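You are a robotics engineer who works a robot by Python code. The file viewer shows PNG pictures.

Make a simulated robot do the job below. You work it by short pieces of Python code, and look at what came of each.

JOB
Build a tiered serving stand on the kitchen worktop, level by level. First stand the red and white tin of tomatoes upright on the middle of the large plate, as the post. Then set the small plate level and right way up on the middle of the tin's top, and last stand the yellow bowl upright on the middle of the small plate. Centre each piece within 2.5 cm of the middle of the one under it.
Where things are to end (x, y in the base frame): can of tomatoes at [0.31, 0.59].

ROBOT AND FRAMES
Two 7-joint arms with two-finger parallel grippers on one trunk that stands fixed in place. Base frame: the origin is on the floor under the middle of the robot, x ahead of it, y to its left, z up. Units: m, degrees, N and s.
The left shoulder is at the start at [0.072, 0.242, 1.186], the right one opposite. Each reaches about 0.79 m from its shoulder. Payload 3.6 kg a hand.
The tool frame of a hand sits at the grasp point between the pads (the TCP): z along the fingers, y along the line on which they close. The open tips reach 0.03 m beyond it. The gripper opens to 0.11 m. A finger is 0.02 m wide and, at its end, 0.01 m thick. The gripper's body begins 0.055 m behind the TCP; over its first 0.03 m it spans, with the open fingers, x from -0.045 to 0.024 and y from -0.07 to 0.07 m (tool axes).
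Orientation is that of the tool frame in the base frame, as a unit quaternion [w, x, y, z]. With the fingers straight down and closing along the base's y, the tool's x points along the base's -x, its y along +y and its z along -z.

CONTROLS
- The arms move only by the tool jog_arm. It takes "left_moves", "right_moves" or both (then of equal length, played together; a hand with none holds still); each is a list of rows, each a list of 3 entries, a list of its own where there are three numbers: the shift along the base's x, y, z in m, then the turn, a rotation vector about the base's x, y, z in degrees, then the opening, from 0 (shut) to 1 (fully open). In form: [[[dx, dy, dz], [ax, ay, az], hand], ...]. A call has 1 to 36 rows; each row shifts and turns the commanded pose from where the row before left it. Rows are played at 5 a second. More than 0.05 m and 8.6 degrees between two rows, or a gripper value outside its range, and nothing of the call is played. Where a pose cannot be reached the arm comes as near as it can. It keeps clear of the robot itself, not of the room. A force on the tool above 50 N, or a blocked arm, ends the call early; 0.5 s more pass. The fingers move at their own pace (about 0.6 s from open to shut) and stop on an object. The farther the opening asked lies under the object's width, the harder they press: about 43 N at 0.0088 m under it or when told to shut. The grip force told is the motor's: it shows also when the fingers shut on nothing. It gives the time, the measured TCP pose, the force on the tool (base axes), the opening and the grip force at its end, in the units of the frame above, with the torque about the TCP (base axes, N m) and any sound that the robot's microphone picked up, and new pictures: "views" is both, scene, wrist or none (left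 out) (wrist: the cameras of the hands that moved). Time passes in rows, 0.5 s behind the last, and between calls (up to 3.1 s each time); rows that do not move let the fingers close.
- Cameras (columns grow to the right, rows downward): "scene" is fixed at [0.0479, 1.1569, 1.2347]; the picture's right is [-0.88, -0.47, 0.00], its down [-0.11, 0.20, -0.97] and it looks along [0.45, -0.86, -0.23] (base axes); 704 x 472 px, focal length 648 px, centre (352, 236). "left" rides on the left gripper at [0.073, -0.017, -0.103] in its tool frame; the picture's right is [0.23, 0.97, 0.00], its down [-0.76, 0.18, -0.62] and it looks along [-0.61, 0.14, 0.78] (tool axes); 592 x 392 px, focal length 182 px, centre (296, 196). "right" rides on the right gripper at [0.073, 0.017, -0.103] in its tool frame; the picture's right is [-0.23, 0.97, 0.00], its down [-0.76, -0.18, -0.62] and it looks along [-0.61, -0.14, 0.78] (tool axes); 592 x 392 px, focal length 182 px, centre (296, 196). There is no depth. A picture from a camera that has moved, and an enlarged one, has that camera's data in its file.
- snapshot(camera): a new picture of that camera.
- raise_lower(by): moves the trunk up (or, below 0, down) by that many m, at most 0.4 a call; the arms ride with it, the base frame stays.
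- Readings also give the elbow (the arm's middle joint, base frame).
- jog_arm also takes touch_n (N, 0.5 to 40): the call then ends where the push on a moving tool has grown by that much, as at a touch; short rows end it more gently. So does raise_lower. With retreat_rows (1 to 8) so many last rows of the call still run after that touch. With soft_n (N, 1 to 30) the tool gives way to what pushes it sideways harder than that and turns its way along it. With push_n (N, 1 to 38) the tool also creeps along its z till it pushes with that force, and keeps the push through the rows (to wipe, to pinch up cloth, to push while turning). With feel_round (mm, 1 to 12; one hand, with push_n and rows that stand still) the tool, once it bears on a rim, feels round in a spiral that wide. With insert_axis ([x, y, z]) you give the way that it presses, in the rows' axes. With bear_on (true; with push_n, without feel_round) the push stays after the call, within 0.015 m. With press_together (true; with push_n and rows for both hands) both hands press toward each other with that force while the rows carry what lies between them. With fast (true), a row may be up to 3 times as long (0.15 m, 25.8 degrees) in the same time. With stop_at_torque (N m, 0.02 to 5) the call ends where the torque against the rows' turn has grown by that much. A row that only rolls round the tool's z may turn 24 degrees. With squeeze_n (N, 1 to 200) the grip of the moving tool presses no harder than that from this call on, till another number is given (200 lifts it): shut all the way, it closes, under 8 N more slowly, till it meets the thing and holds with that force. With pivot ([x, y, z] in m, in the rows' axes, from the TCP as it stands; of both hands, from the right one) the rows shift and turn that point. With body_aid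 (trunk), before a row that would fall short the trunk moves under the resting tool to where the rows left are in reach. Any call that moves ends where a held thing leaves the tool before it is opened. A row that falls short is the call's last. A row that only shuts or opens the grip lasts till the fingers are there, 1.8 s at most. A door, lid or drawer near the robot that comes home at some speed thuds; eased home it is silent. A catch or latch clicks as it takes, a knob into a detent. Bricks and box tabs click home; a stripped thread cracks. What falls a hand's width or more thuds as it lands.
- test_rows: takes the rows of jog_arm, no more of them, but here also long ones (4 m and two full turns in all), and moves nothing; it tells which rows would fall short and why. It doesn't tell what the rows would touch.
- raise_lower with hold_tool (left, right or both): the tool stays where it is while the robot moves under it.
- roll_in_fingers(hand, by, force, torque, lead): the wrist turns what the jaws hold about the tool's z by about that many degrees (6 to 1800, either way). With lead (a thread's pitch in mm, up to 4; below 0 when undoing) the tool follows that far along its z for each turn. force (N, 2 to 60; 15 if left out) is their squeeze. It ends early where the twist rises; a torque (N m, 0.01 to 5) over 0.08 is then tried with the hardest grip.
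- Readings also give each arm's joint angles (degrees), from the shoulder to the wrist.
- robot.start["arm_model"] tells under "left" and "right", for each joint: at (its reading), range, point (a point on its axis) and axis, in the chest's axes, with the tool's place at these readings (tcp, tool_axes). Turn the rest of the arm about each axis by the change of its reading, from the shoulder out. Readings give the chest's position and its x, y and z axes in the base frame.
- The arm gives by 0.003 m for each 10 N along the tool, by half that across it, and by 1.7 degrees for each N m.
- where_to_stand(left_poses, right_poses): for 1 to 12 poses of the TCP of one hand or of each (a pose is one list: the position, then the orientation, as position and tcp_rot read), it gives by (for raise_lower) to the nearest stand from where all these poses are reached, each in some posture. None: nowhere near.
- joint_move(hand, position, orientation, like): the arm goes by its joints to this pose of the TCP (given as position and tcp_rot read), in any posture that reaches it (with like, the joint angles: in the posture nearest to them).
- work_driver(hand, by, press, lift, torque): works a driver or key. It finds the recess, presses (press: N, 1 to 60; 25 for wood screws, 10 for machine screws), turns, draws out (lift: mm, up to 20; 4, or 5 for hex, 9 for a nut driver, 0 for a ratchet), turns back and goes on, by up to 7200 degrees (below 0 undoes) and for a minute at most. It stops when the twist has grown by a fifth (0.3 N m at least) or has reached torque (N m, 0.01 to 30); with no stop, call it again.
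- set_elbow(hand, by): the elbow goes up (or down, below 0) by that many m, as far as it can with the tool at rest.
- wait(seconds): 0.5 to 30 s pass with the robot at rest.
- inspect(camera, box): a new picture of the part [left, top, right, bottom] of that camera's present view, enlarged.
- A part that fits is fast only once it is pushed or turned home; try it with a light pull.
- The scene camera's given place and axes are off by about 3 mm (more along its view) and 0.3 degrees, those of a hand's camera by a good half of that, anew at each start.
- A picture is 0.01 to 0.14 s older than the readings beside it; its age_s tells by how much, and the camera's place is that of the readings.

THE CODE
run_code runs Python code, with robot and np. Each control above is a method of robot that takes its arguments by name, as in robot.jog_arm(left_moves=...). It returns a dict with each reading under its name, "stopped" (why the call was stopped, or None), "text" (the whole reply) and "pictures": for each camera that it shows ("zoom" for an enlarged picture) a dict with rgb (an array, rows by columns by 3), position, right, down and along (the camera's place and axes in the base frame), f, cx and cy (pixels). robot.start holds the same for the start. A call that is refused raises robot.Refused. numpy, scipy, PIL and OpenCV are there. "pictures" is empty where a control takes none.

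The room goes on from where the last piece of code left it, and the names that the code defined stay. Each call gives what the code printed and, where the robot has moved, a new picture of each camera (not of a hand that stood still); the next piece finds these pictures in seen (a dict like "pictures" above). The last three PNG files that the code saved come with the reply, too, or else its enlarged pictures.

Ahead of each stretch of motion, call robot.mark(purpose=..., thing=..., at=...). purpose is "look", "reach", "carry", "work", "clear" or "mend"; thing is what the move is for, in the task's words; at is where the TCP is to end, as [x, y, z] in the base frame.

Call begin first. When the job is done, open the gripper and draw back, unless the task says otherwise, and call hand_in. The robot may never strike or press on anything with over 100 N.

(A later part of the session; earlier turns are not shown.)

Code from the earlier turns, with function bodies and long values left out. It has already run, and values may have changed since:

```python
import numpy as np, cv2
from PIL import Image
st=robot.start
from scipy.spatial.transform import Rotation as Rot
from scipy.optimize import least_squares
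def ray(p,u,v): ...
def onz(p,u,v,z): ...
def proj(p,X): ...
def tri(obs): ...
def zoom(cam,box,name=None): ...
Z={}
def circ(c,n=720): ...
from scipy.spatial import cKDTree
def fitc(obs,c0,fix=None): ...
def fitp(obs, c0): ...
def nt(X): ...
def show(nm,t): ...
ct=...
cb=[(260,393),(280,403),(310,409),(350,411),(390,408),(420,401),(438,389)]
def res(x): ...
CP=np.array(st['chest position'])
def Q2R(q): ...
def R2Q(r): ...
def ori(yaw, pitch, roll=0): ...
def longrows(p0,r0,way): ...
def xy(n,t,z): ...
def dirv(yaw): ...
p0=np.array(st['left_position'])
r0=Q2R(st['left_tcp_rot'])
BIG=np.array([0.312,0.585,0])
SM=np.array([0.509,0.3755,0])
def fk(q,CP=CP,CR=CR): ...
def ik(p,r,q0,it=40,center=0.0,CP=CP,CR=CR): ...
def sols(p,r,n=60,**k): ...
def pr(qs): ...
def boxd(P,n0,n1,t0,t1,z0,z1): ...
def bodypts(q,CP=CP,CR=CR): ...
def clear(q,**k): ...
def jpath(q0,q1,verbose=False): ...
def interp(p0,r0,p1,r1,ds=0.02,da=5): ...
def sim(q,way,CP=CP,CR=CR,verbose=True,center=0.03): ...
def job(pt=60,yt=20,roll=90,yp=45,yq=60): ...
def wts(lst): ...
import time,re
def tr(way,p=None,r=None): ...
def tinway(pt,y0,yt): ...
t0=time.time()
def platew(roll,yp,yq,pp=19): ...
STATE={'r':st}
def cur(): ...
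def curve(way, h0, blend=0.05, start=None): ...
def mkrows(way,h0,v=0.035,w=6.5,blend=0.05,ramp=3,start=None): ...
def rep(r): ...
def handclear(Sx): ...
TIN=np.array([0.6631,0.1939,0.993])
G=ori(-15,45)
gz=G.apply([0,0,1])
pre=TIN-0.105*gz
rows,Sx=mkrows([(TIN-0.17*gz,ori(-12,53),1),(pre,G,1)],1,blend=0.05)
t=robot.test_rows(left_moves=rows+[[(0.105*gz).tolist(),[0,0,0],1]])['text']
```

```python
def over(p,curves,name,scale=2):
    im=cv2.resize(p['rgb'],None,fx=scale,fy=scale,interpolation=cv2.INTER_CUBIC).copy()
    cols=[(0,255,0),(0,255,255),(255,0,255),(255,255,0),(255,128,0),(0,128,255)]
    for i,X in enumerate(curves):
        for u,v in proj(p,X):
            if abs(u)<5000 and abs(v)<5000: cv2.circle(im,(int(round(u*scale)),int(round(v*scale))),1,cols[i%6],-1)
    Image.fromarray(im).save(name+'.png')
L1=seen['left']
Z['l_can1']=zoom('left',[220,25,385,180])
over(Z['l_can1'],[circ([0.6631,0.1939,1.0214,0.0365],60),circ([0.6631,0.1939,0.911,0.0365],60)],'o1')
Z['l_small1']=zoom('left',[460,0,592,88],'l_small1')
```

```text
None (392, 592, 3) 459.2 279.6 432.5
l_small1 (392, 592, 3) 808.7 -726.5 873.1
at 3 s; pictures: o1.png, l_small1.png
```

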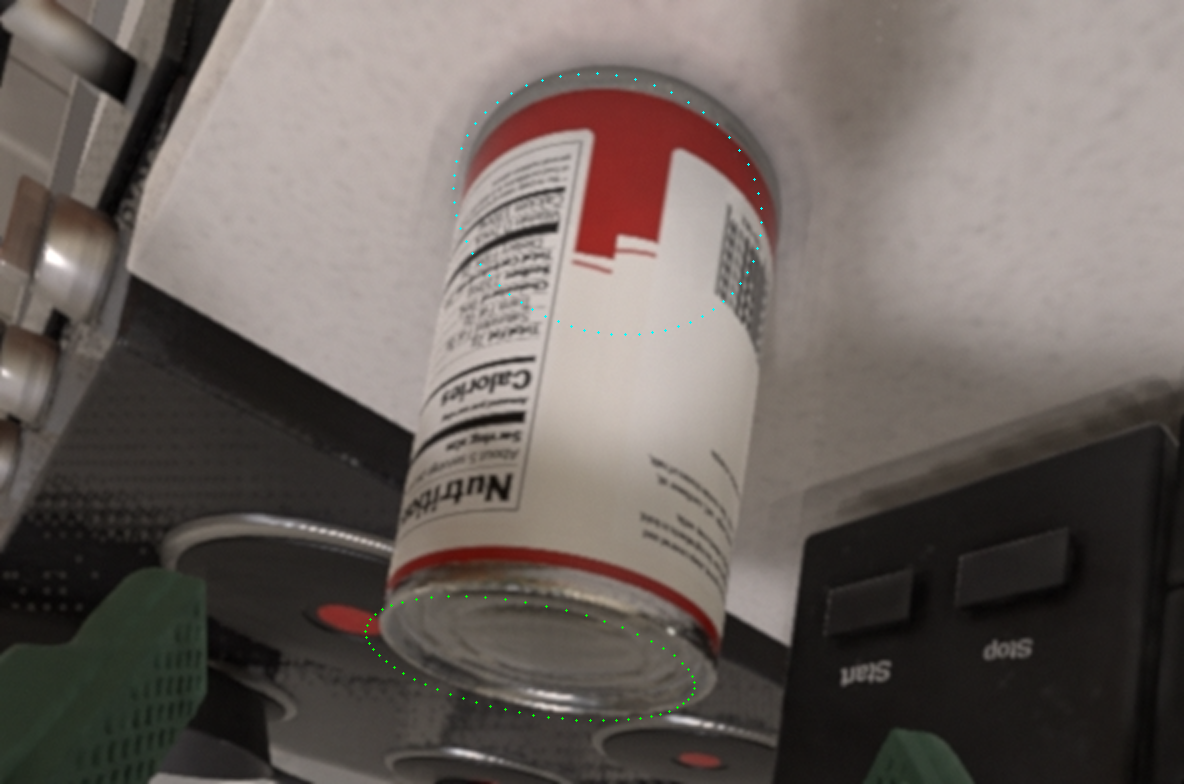

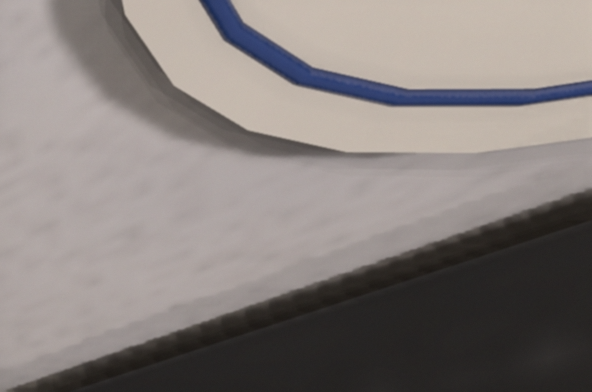

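```python
lt=np.array([(381,617),(395,598),(440,585),(500,582),(560,591),(620,607),(680,636),(716,672),(700,703),(650,714),(590,713),(520,703),(450,681),(400,652)])/2
lbm=np.array([(466,165),(485,125),(530,85),(600,66),(670,77),(730,114),(765,160),(780,210)])/2
def res(x):
    out=[]
    for z,pts,p,w in [(x[3],ct,Z['s_can'],0.15),(x[4],cb,Z['s_can'],0.15),(x[3],lt,Z['l_can1'],0.5),(x[4],lbm,Z['l_can1'],0.5)]:
        q=proj(p,circ([x[0],x[1],z,x[2]],8000)); d,_=cKDTree(q).query(pts); out+=list(d*w)
    return out
r=least_squares(res,[0.662,0.198,0.0375,1.019,0.909],x_scale=0.001); print('tin',r.x.round(4),np.round(r.fun,1))
tinfit=r.x
over(Z['l_can1'],[circ([r.x[0],r.x[1],r.x[3],r.x[2]],60),circ([r.x[0],r.x[1],r.x[4],r.x[2]],60)],'o1')
over(Z['s_can'],[circ([r.x[0],r.x[1],r.x[3],r.x[2]],60),circ([r.x[0],r.x[1],r.x[4],r.x[2]],60)],'o2')
# check the hand camera against its own fingertips
p,rr=cur()
Lf=zoom('left',[150,110,450,250])
def fing(p,rr,op):
    out=[]
    for s in (1,-1):
        a=np.array([[-0.01,s*op/2,0.03],[0.01,s*op/2,0.03],[0.01,s*op/2,-0.02],[0.01,s*(op/2+0.01),0.03],[0.01,s*(op/2+0.01),0.0],[-0.01,s*op/2,-0.02]])
        for i,j in [(0,1),(1,2),(1,3),(3,4),(0,5)]: out+=list(a[i]+(a[j]-a[i])*np.linspace(0,1,9)[:,None])
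    return p+rr.apply(np.array(out))
over(Lf,[fing(p,rr,0.11)],'o3')
```

```text
tin [0.6588 0.1981 0.0367 1.0206 0.9146] [0.7 0.8 0.8 0.8 0.7 0.5 0.  0.4 0.6 0.6 0.6 0.5 0.9 0.1 0.  0.1 0.1 0.1
 0.2 0.5 0.3 0.4 0.7 0.3 0.1 0.4 0.  0.8 0.2 0.2 0.2 0.4 0.6 0.  0.3 0.
 0.4 0.3 0.2 0.6 0.4]
None (392, 592, 3) 358.3 288.1 227.6
at 3 s; pictures: o1.png, o2.png, o3.png
```

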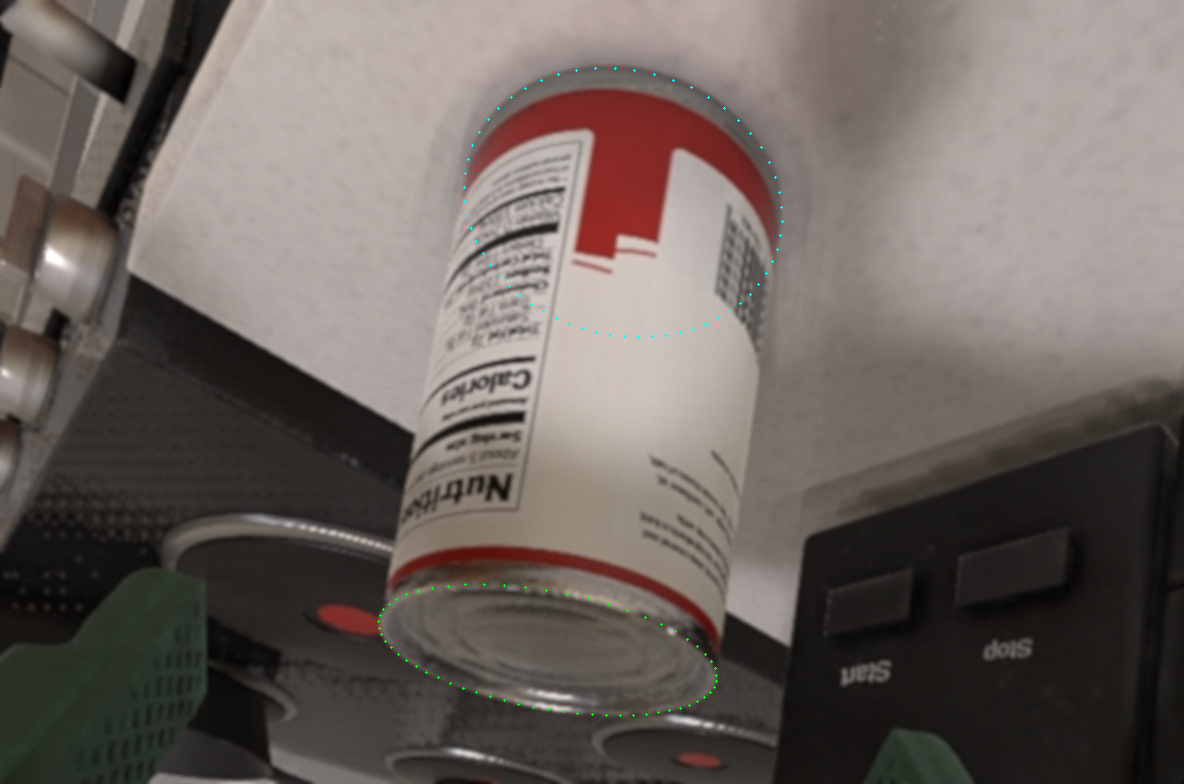

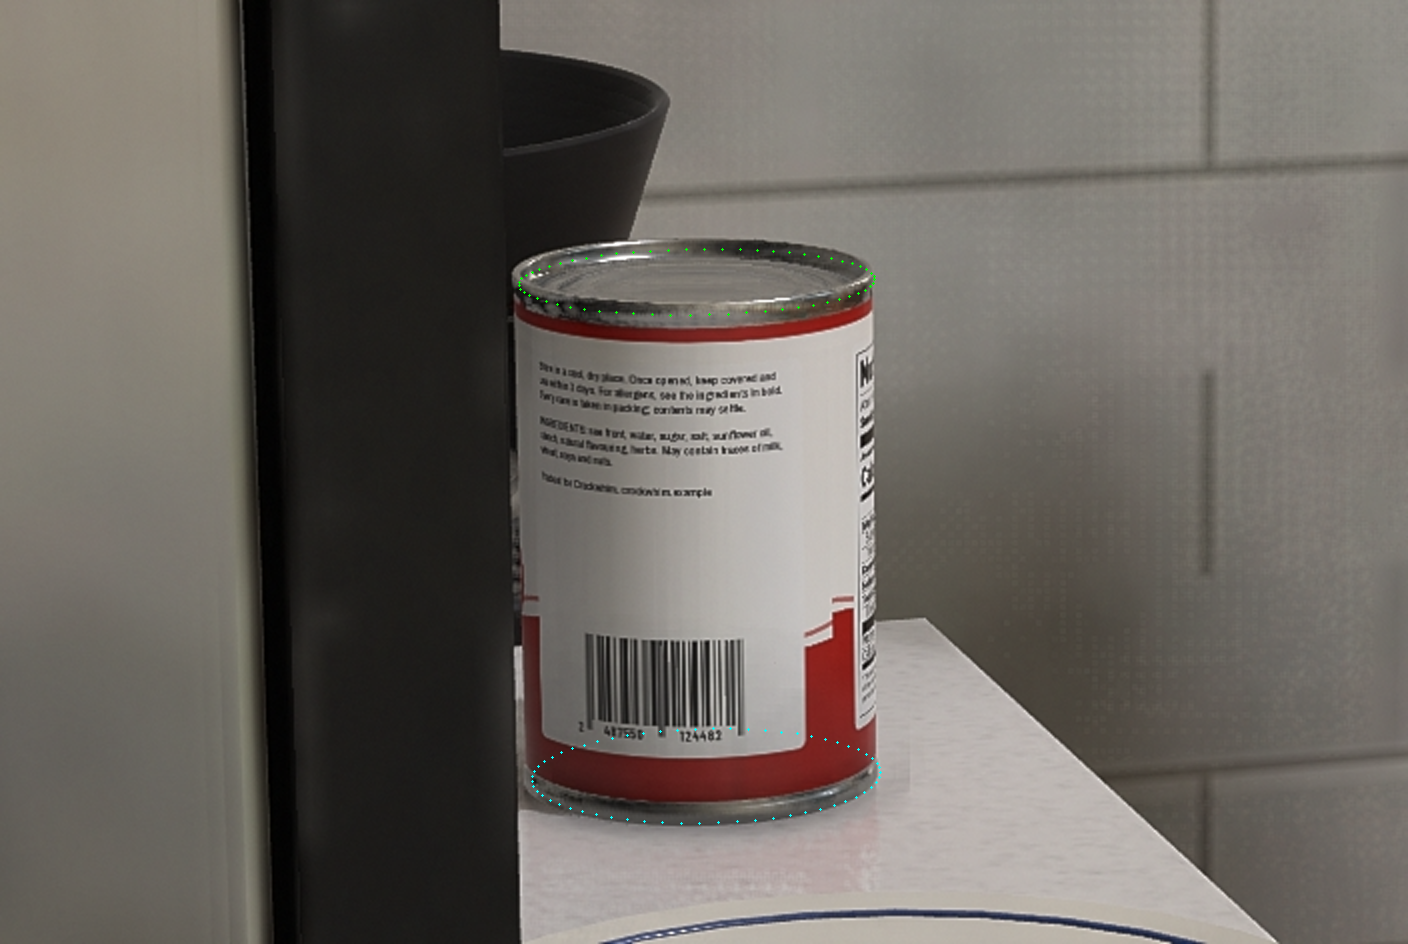

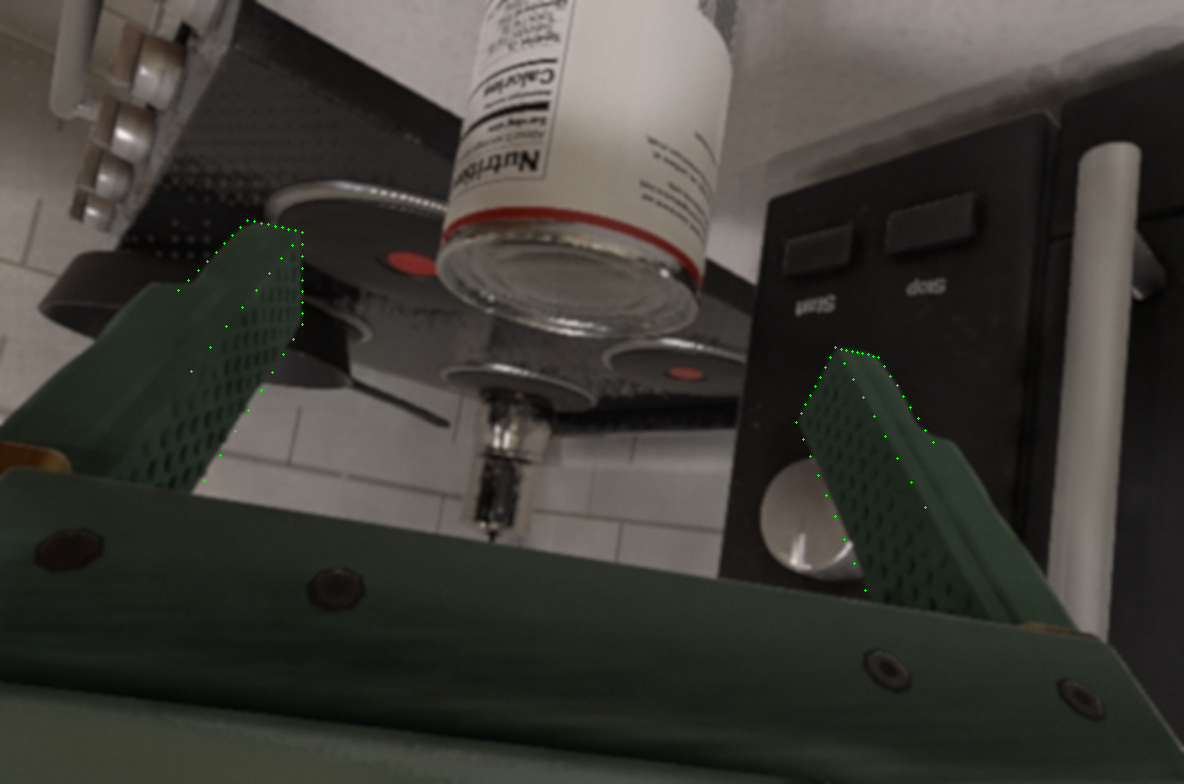

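```python
TIN=np.array([0.6593,0.1980,0.993])
rows,Sx=mkrows([(TIN-0.04*gz,G,1),(TIN,G,0.92)],1,v=0.024,ramp=2,blend=0.02)
rows+=[[[0,0,0],[0,0,0],0.0]]
print(len(rows),handclear(Sx));t=robot.test_rows(left_moves=rows)['text'];print(t)
if t.startswith('every'):
    robot.mark(purpose='reach',thing='tin of tomatoes',at=TIN.tolist())
    r=rep(robot.jog_arm(left_moves=rows))
```

```text
8 {'mw': np.float64(0.054), 'handle': np.float64(0.04), 'top': np.float64(0.061)}
every row is in reach
stopped: None | t 6.3
time_s: 6.3
left_position: [0.6593, 0.1967, 0.9944]
left_tcp_rot: [0.378, 0.122, 0.916, -0.052]
left_ft_force: [0.0, 1.2, -2.2]
left_torque: [0.0, -0.06, 0.02]
left_opening: 0.0743
left_gripper_force: 43.1
left_joint angles: [-61.2, 146.6, 46.9, 91.2, 67.8, -32.5, 77.2]
left_elbow: [0.3299, 0.3963, 1.2682]
left joints allow a turn about the tool's z of: [250.0, -100.0]
trunk travel left (down, up): [-0.302, 0.461]
chest position: [0.0528, 0.001, 1.1935]
chest axes: [[0.9896, 0.0, -0.1441], [0.0, 1.0, -0.0002], [0.1441, 0.0002, 0.9896]]
at 6 s; pictures: scene, left
```

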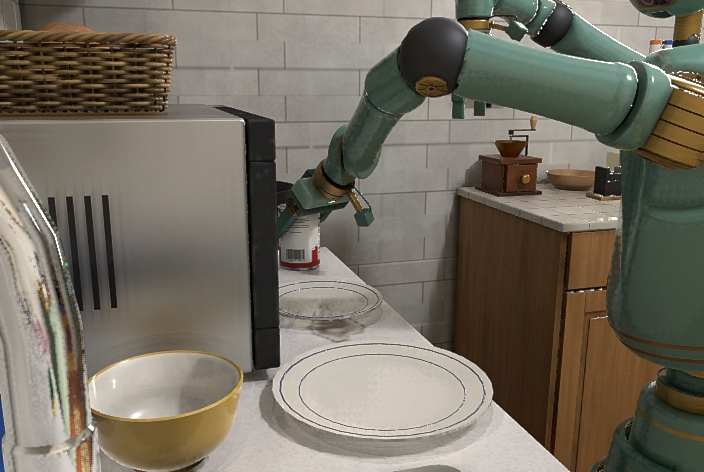

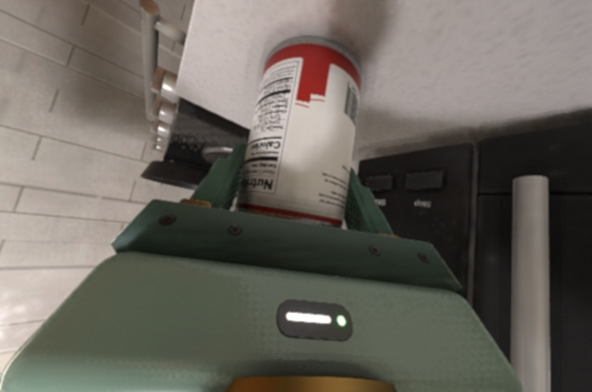

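```python
Z['l_held']=zoom('left',[200,20,420,230])
pg,rg=cur();PG,RG=pg.copy(),rg
G2=Rot.from_euler('z',25,degrees=True)*rg
BIG=np.array([0.312,0.585,0])
way=[(pg+[-0.012,0.0,0.055],rg,0),(xy(0.585,-0.2,1.055),Rot.from_euler('z',6,degrees=True)*rg,0),(xy(0.61,0.08,1.05),Rot.from_euler('z',20,degrees=True)*rg,0),(BIG+[0,0,1.022],G2,0)]
rows,Sx=mkrows(way,0,v=0.036,blend=[0.035,0.08,0.08])
print(len(rows),handclear(Sx));t=robot.test_rows(left_moves=rows+[[[0,0,-0.025],[0,0,0],0]])['text'];print(t)
if t.startswith('every'):
    robot.mark(purpose='carry',thing='tin of tomatoes',at=[0.312,0.585,1.0])
    r=rep(robot.jog_arm(left_moves=rows))
```

```text
None (392, 592, 3) 338.9 269.9 328.5
19 {'mw': np.float64(0.056), 'handle': np.float64(0.024), 'top': np.float64(0.071)}
every row is in reach
stopped: None | t 10.6
time_s: 10.6
left_position: [0.3096, 0.5865, 1.0241]
left_tcp_rot: [0.38, -0.079, 0.921, 0.029]
left_ft_force: [0.3, -0.2, -4.1]
left_torque: [-0.06, 0.02, 0.02]
left_opening: 0.0743
left_gripper_force: 43.0
left_joint angles: [-29.7, 41.6, 69.6, 122.7, 98.5, -94.4, 23.3]
left_elbow: [-0.0547, 0.4677, 1.0102]
left joints allow a turn about the tool's z of: [200.0, -150.0]
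trunk travel left (down, up): [-0.302, 0.461]
chest position: [0.0532, -0.0001, 1.1889]
chest axes: [[0.9894, -0.0001, -0.1455], [0.0, 1.0, -0.0006], [0.1455, 0.0006, 0.9894]]
at 11 s; pictures: scene, left, 134_zoom.png
```

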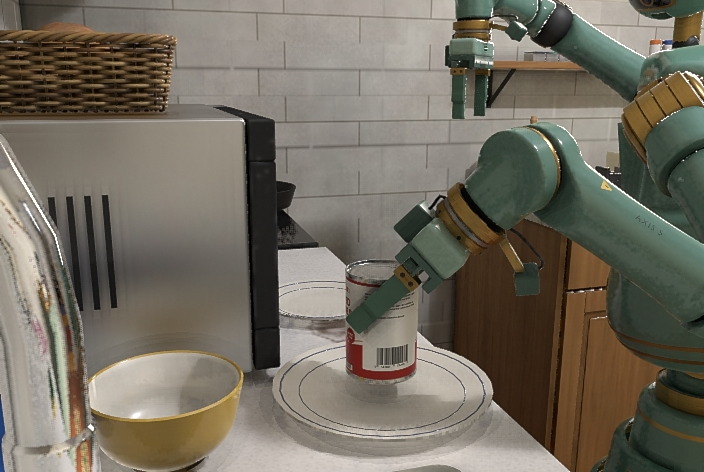

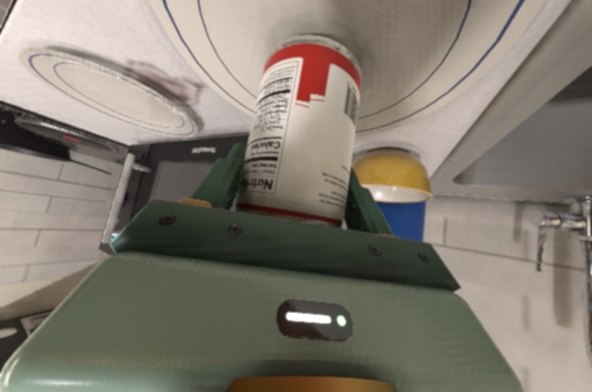

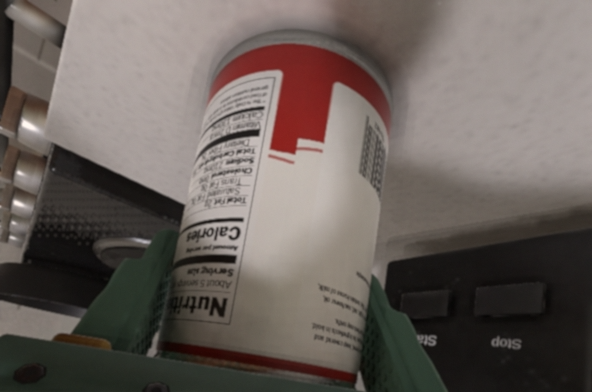

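```python
L2=seen['left'];S2=seen['scene']
pc,rc=cur()
tin_loc=RG.inv().apply(np.array([0.6588,0.1981,0.967])-PG)
tc=pc+rc.apply(tin_loc);print('tin centre',tc,'axis',(rc*RG.inv()).apply([0,0,1]))
Z['l_big2']=zoom('left',[140,0,560,150])
Z['s_big2']=zoom('scene',[260,245,510,450])
cs=[circ([0.3118,0.5852,0.9279,0.1056],90),circ([0.3118,0.5852,0.9232,0.0866],90),circ([tc[0],tc[1],tc[2]-0.054,0.037],50),circ([tc[0],tc[1],tc[2]+0.054,0.037],50)]
over(Z['l_big2'],cs,'o1');over(Z['s_big2'],cs,'o2')
Z['l_small2']=zoom('left',[10,30,215,150])
over(Z['l_small2'],[circ([0.509,0.3755,0.9283,0.0825],60),circ([0.509,0.3755,0.9302,0.0896],60),circ([0.509,0.3755,0.923,0.0677],60)],'o3')
Z['l_bowl2']=zoom('left',[330,130,470,250])
```

```text
tin centre [0.3085444  0.5874575  0.99669674] axis [4.65405472e-04 3.72108045e-03 9.99992968e-01]
None (392, 592, 3) 255.9 219.9 276.3
None (472, 704, 3) 1492.9 276.0 -20.7
None (392, 592, 3) 524.3 825.9 502.1
None (392, 592, 3) 593.1 -43.7 215.6
at 11 s; pictures: o1.png, o2.png, o3.png
```

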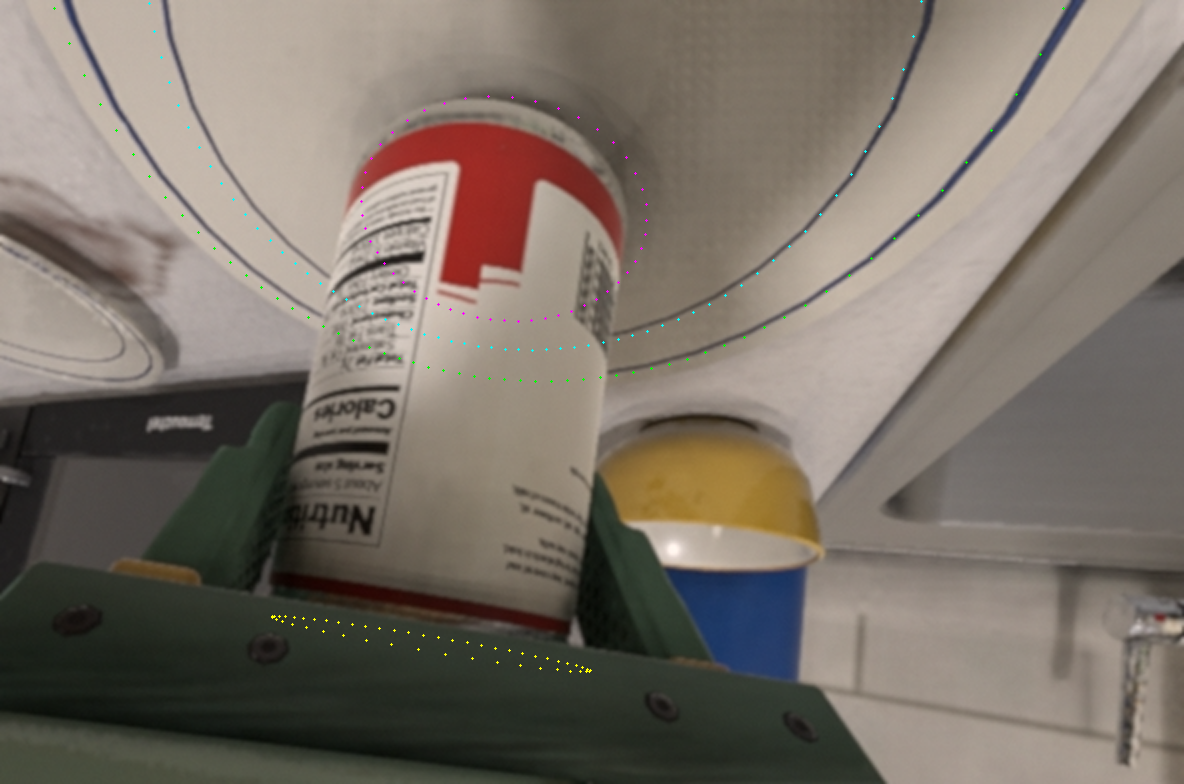

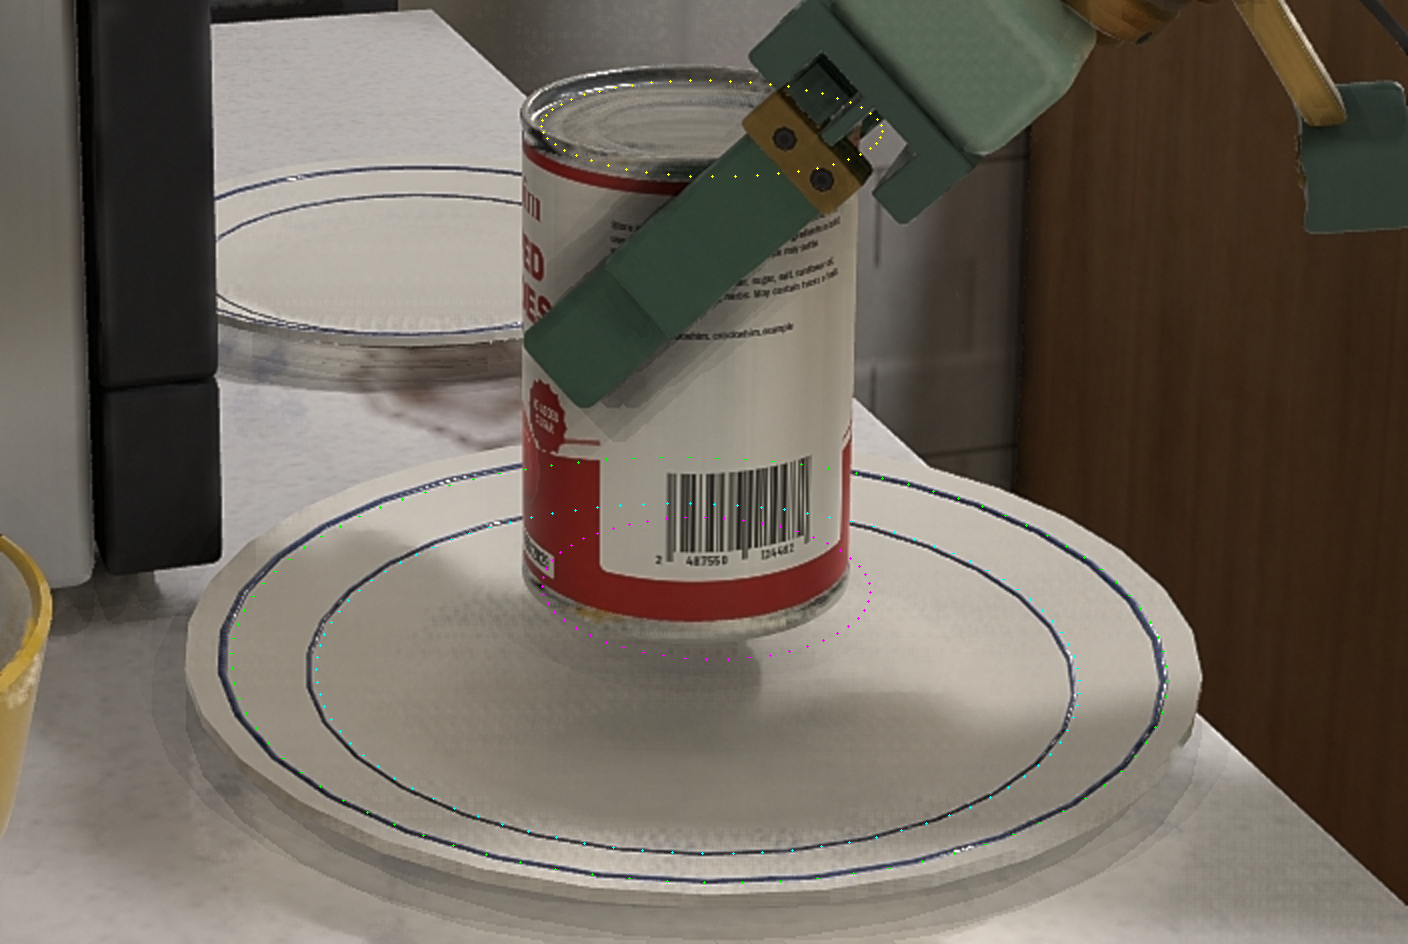

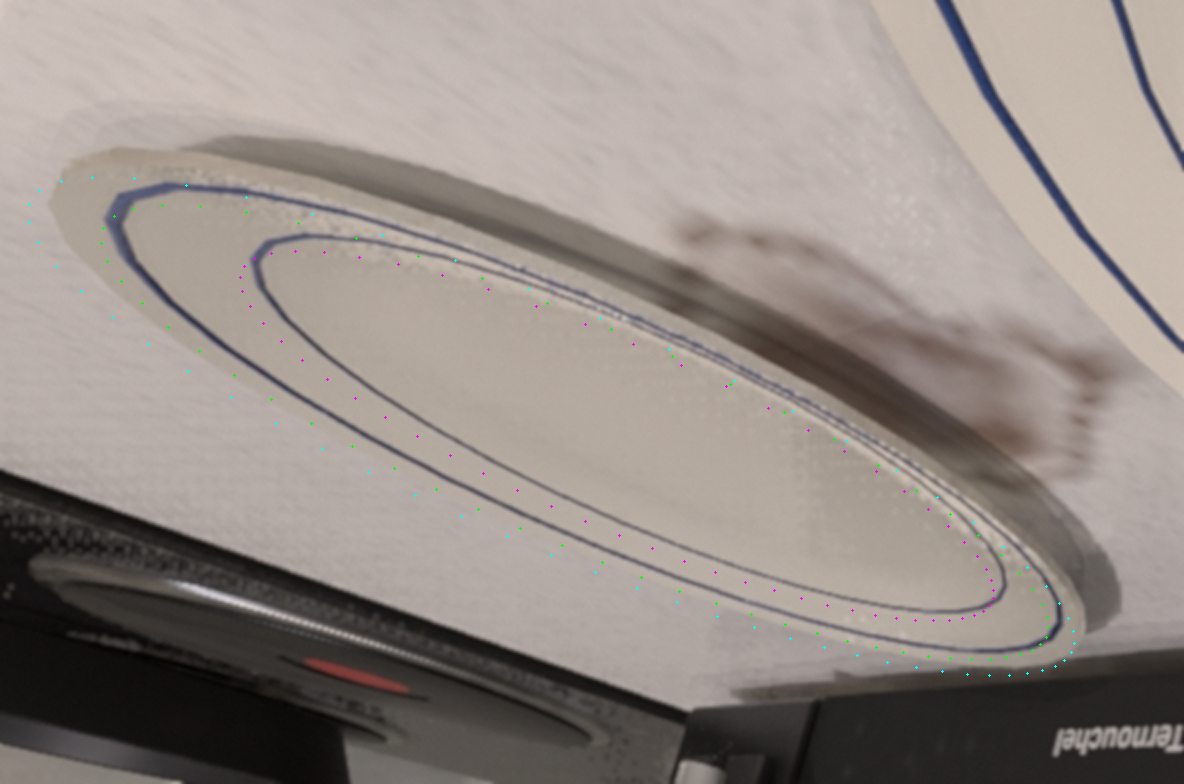

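```python
def bluepts(p,step=5,thr=14):
    im=p['rgb'].astype(float);b=im[...,2]-(im[...,0]+im[...,1])/2
    b=b-cv2.medianBlur(np.clip(b+128,0,255).astype(np.uint8),31).astype(float)+128
    m=(b>thr);ys,xs=np.nonzero(m);w=b[ys,xs]
    pts=np.c_[xs+0.5,ys+0.5];T=cKDTree(pts);used=np.zeros(len(pts),bool);out=[]
    for i in np.argsort(-w):
        if used[i]:continue
        j=T.query_ball_point(pts[i],step);used[j]=True
        if len(j)>=4: out.append((pts[j]*w[j,None]).sum(0)/w[j].sum())
    return np.array(out)
def adj(p,d,frame=None):
    # small correction (shift, turn) of a camera, in its own axes
    B=np.c_[p['right'],p['down'],p['along']];B2=B@Rot.from_rotvec(d[3:]).as_matrix()
    q=dict(p);q['position']=np.array(p['position'])+B@d[:3];q['right'],q['down'],q['along']=B2.T;return q
def cres(p,pts,c):
    o=np.array(p['position']);D=np.array(p['along'])+np.outer((pts[:,0]-p['cx'])/p['f'],p['right'])+np.outer((pts[:,1]-p['cy'])/p['f'],p['down'])
    X=o+D*((c[2]-o[2])/D[:,2])[:,None];e=X[:,:2]-c[:2];n=np.linalg.norm(e,axis=1);u=e/n[:,None]
    Xc=np.c_[c[:2]+u*c[3],np.full(len(n),c[2])];t=np.c_[-u[:,1],u[:,0],0*n]
    q=proj(p,Xc);tt=proj(p,Xc+t*1e-4)-q;tt/=np.linalg.norm(tt,axis=1)[:,None];dd=pts-q
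    return (dd[:,0]*tt[:,1]-dd[:,1]*tt[:,0])/p['f']*1000   # mrad
C0={'bo':[0.311,0.586,0.926,0.1056],'bi':[0.311,0.586,0.921,0.0866],'so':[0.508,0.376,0.926,0.0825],'si':[0.508,0.376,0.921,0.0677]}
OBS=[]
def addview(key,cam,names,tol=0.006,**k):
    p=Z[key];pts=bluepts(p,**k);n=[]
    dist={}
    for nm in names:
        c=np.array(C0[nm]);q=proj(p,circ(c,3000));dist[nm]=cKDTree(q).query(pts)[0]*np.linalg.norm(np.array(p['position'])-c[:3])/p['f']
    A=np.array([dist[nm] for nm in names])
    for i,nm in enumerate(names):
        oth=np.delete(A,i,0).min(0);m=(A[i]<tol)&(oth>A[i]+0.003)
        if m.sum()>5: OBS.append((key,cam,nm,pts[m]));n.append((nm,int(m.sum())))
    print(key,n)
for key,cam,names in [('s_big','s',['bo','bi']),('s_small','s',['so','si']),('l_big','l',['bo','bi']),('l_small','l',['so','si']),('r_small','r',['so','si']),('l_big2','l',['bo','bi']),('l_small2','l',['so','si']),('l_small1','l',['so','si'])]:
    addview(key,cam,names,step=12 if key=='l_small1' else 6,thr=9)
def unpack(x):
    return {'bo':np.array([x[0],x[1],x[2],x[3]]),'bi':np.array([x[0],x[1],x[4],x[5]]),'so':np.array([x[6],x[7],x[8],x[9]]),'si':np.array([x[6],x[7],x[10],x[11]])},{'s':x[12:18],'l':x[18:24],'r':x[24:30]}
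def bres(x,parts=False):
    C,D=unpack(x);out=[]
    for key,cam,nm,pts in OBS:
        e=cres(adj(Z[key],D[cam]),pts,C[nm]);sg={'s':0.4,'l':1.2,'r':1.2}[cam]
        if parts: print(key,nm,round(float(np.median(np.abs(e))),2),round(float(e.mean()),2))
        e=e/sg;e=np.sign(e)*np.sqrt(2*(np.sqrt(1+e**2)-1))
        out.append(e*np.sqrt(12/len(pts)))
    out+= [D['s']/np.r_[.003,.003,.005,[.005]*3],D['l']/np.r_[[.001]*3,[.003]*3],D['r']/np.r_[[.0017]*3,[.003]*3]]
    return np.concatenate(out)
x0=np.r_[C0['bo'],C0['bi'][2:],C0['so'],C0['si'][2:],np.zeros(18)]
rb=least_squares(bres,x0,x_scale=0.001);C,DC=unpack(rb.x);bres(rb.x,True)
print({k:v.round(4).tolist() for k,v in C.items()});print({k:(v*1000).round(1).tolist() for k,v in DC.items()})
print('sd',(np.sqrt(np.diag(np.linalg.inv(rb.jac.T@rb.jac)))[:12]*1000).round(2))
over(adj(Z['l_small2'],DC['l']),[circ(C['so'],60),circ(C['si'],60)],'o3')
over(adj(Z['s_big2'],DC['s']),[circ(C['bo'],60),circ(C['bi'],60),circ([pc[0],pc[1],tc[2]-0.054,0.037],50),circ([pc[0],pc[1],tc[2]+0.054,0.037],50)],'o2')
Image.fromarray(Z['l_bowl2']['rgb']).resize((1184,784),Image.BICUBIC).save('o1.png')
```

```text
s_big [('bo', 134), ('bi', 141)]
s_small [('so', 79), ('si', 73)]
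l_big [('bo', 120), ('bi', 117)]
l_small [('so', 108), ('si', 82)]
r_small [('so', 115), ('si', 91)]
l_big2 [('bo', 61), ('bi', 42)]
l_small2 [('so', 116), ('si', 55)]
l_small1 [('so', 27)]
s_big bo 0.09 -0.02
s_big bi 0.08 -0.0
s_small so 0.04 -0.01
s_small si 0.03 -0.02
l_big bo 0.35 0.04
l_big bi 0.28 0.05
l_small so 0.23 -0.01
l_small si 0.14 -0.07
r_small so 0.3 0.12
r_small si 0.17 0.02
l_big2 bo 0.65 -0.09
l_big2 bi 0.67 -0.06
l_small2 so 0.24 0.04
l_small2 si 0.27 -0.03
l_small1 so 0.87 -0.0
{'bo': [0.3112, 0.5876, 0.9253, 0.1065], 'bi': [0.3112, 0.5876, 0.9201, 0.0871], 'so': [0.5095, 0.3775, 0.9257, 0.0831], 'si': [0.5095, 0.3775, 0.9205, 0.068]}
{'s': [3.0, 3.5, -5.0, 0.9, -4.4, -4.7], 'l': [-0.0, 0.9, -0.7, -1.0, 2.4, -1.1], 'r': [-0.8, -0.5, -1.1, -0.1, -0.1, -1.3]}
sd [0.41 0.64 0.39 0.11 0.4  0.1  0.38 0.64 0.36 0.12 0.36 0.1 ]
at 11 s; pictures: o3.png, o2.png, o1.png
```

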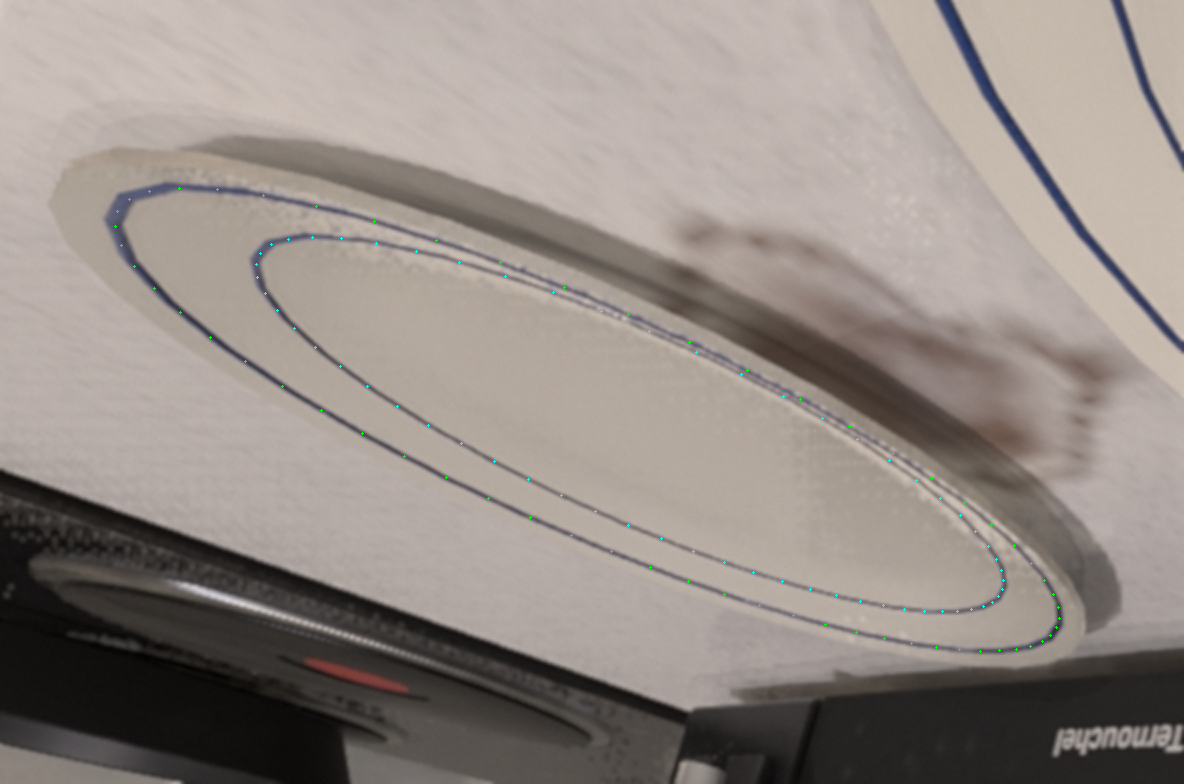

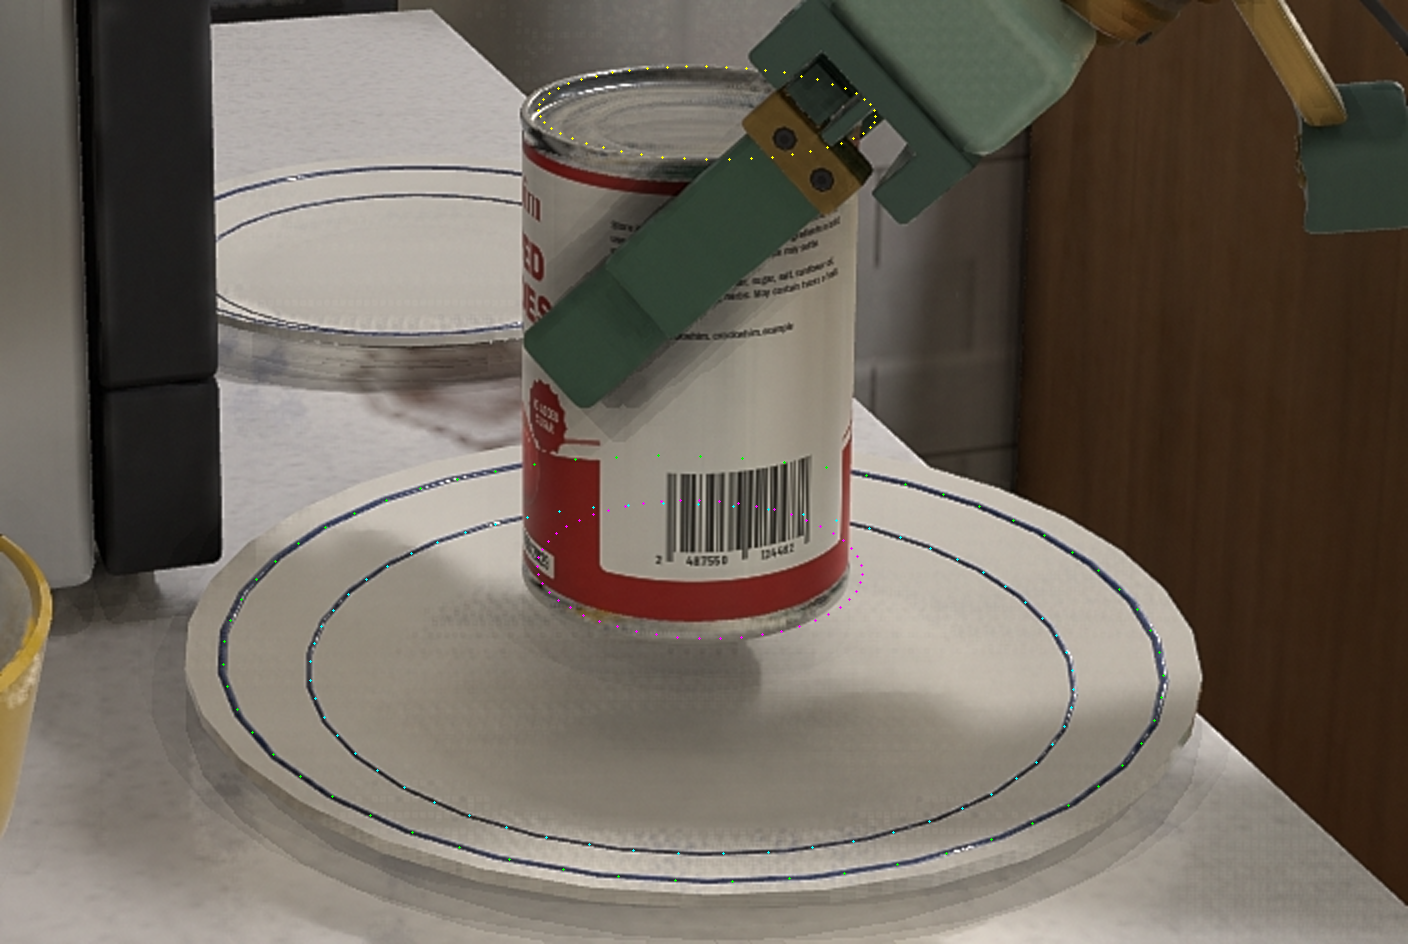

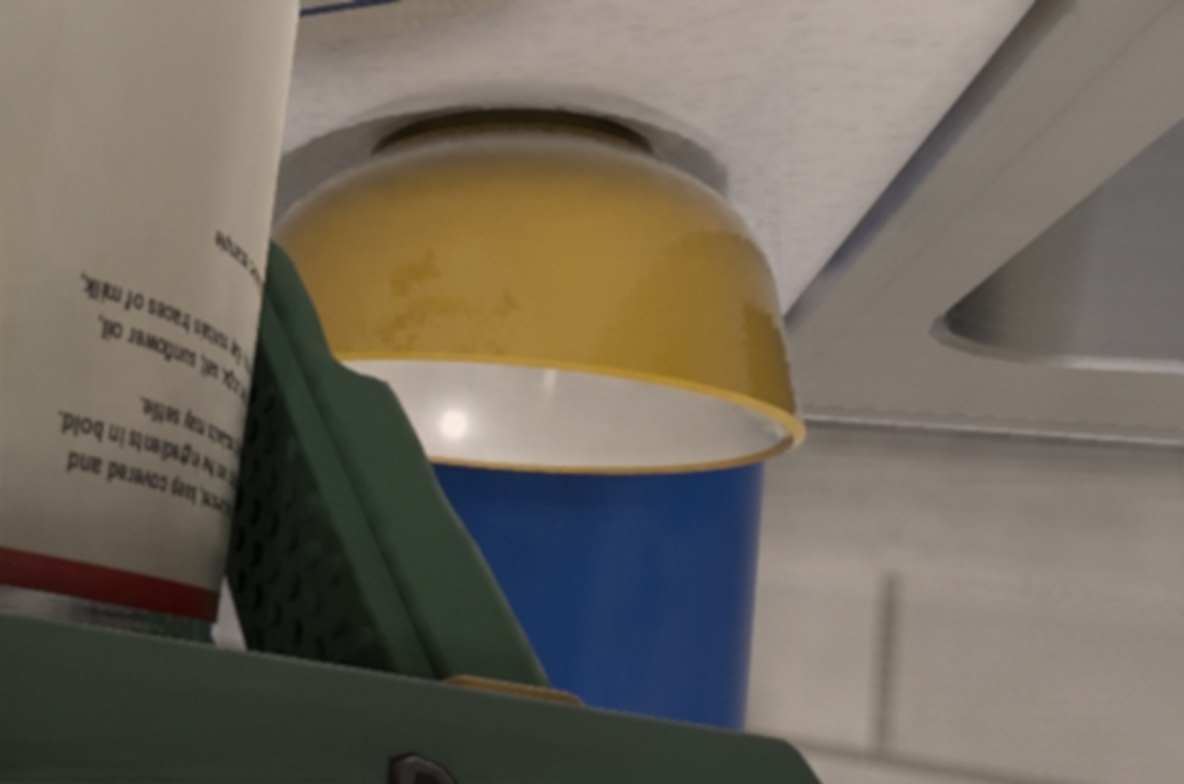

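```python
BIG=np.array([0.3112,0.5876,0]);SM=np.array([0.5095,0.3775,0])
rows=[[[-0.0005,0.0003,-0.008],[0,0,0],0]]*2+[[[0,0,-0.005],[0,0,0],0]]+[[[0,0,-0.003],[0,0,0],0]]*5
robot.mark(purpose='carry',thing='tin of tomatoes',at=[0.309,0.587,0.997])
r=rep(robot.jog_arm(left_moves=rows,touch_n=3.5))
```

```text
stopped: stopped in row 6 (left hand): the force on the tool changed by as much as was asked; the commanded pose now lies on the row's line, as far along as the tool got | t 12.5
time_s: 12.5
left_position: [0.3086, 0.5872, 0.9995]
left_tcp_rot: [0.38, -0.079, 0.921, 0.03]
left_ft_force: [-0.7, -0.1, -3.9]
left_torque: [-0.01, 0.01, -0.04]
left_opening: 0.0743
left_gripper_force: 43.5
left_joint angles: [-28.4, 38.5, 66.5, 122.0, 95.1, -91.9, 19.4]
left_elbow: [-0.0541, 0.4576, 1.0018]
left joints allow a turn about the tool's z of: [190.0, -150.0]
trunk travel left (down, up): [-0.303, 0.46]
chest position: [0.0531, -0.0003, 1.1889]
chest axes: [[0.9894, -0.0001, -0.1455], [0.0, 1.0, -0.0004], [0.1455, 0.0004, 0.9894]]
stopped in row 6 (left hand): the force on the tool changed by as much as was asked; the commanded pose now lies on the row's line, as far along as the tool got
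at 13 s; pictures: scene, left
```

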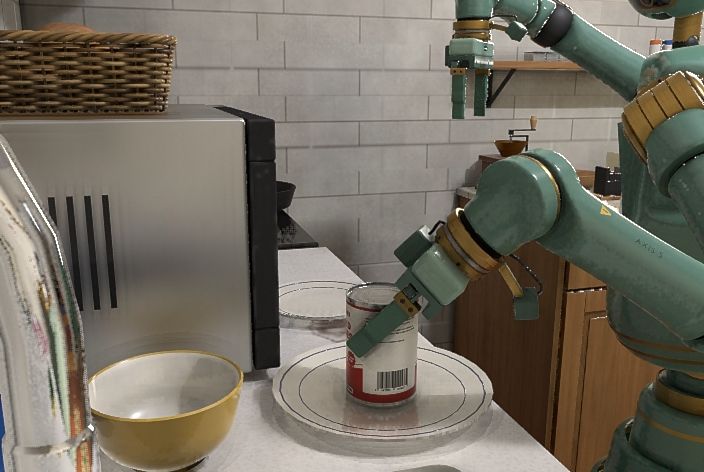

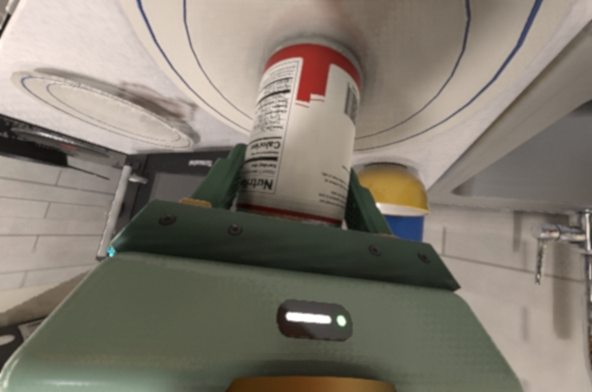

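```python
Z['s_t3']=zoom('scene',[320,270,450,420],'s_t3')
Z['l_small3']=zoom('left',[5,50,205,170],'l_small3')
Z['l_bowl3']=zoom('left',[330,140,470,250])
pc,rc=cur();zc=rc.apply([0,0,1])
def platew(roll,yp,yq,pp=19,via=True):
    a=ori(yp,pp,roll);b=ori(yq,pp,roll)
    w=[(pc-0.075*zc,rc)]
    if via: w+=[(np.array([0.36,0.42,1.08]),ori((10+yp)/2,45,roll*0.5))]
    return w+[(SM-0.15*dirv(yp)+[0,0,0.96],a),(SM-0.10*dirv(yp)+[0,0,0.935],a),(SM-0.115*dirv(yp)+[0,0,1.06],a),(BIG-0.10*dirv(yq)+[0,0,1.07],b),(BIG-0.10*dirv(yq)+[0,0,1.045],b),(BIG-0.14*dirv(yq)+[0,0,1.06],b)]
for roll in (90,-90):
    for yp,yq in [(45,90),(60,95),(75,100)]:
        print(roll,yp,yq,tr(platew(roll,yp,yq),pc,rc))
```

```text
s_t3 (472, 704, 3) 2040.3 248.2 -107.0
l_small3 (392, 592, 3) 537.4 861.4 450.6
None (392, 592, 3) 647.0 -74.6 199.6
90 45 90 SHORT: row 2, 3, 4, 5, 6, 7, 8 (row 2: joint 4 at its end (1 is at the shoulder); short by 0.095 m and 17.0 degrees; another posture of the arm reaches the last pose; )
90 60 95 SHORT: row 2, 3, 4, 5, 6, 7, 8 (row 2: joint 4 at its end (1 is at the shoulder); short by 0.101 m and 17.0 degrees; another posture of the arm reaches the last pose; )
90 75 100 SHORT: row 2, 3, 4, 5, 6, 7, 8 (row 2: joint 4 at its end (1 is at the shoulder); short by 0.107 m and 18.0 degrees; another posture of the arm reaches the last pose; )
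-90 45 90 SHORT: row 2, 3, 4, 5, 6, 7, 8 (row 2: joint 4 at its end (1 is at the shoulder); short by 0.101 m and 31.0 degrees; another posture of the arm reaches the last pose; )
-90 60 95 SHORT: row 2, 3, 4, 5, 6, 7, 8 (row 2: joint 4 at its end (1 is at the shoulder); short by 0.11 m and 38.0 degrees; another posture of the arm reaches the last pose; )
-90 75 100 SHORT: row 2, 3, 4, 5, 6, 7, 8 (row 2: joint 4 at its end (1 is at the shoulder); short by 0.118 m and 44.0 degrees; another posture of the arm reaches the last pose; )
at 13 s; pictures: scene, s_t3.png, l_small3.png
```

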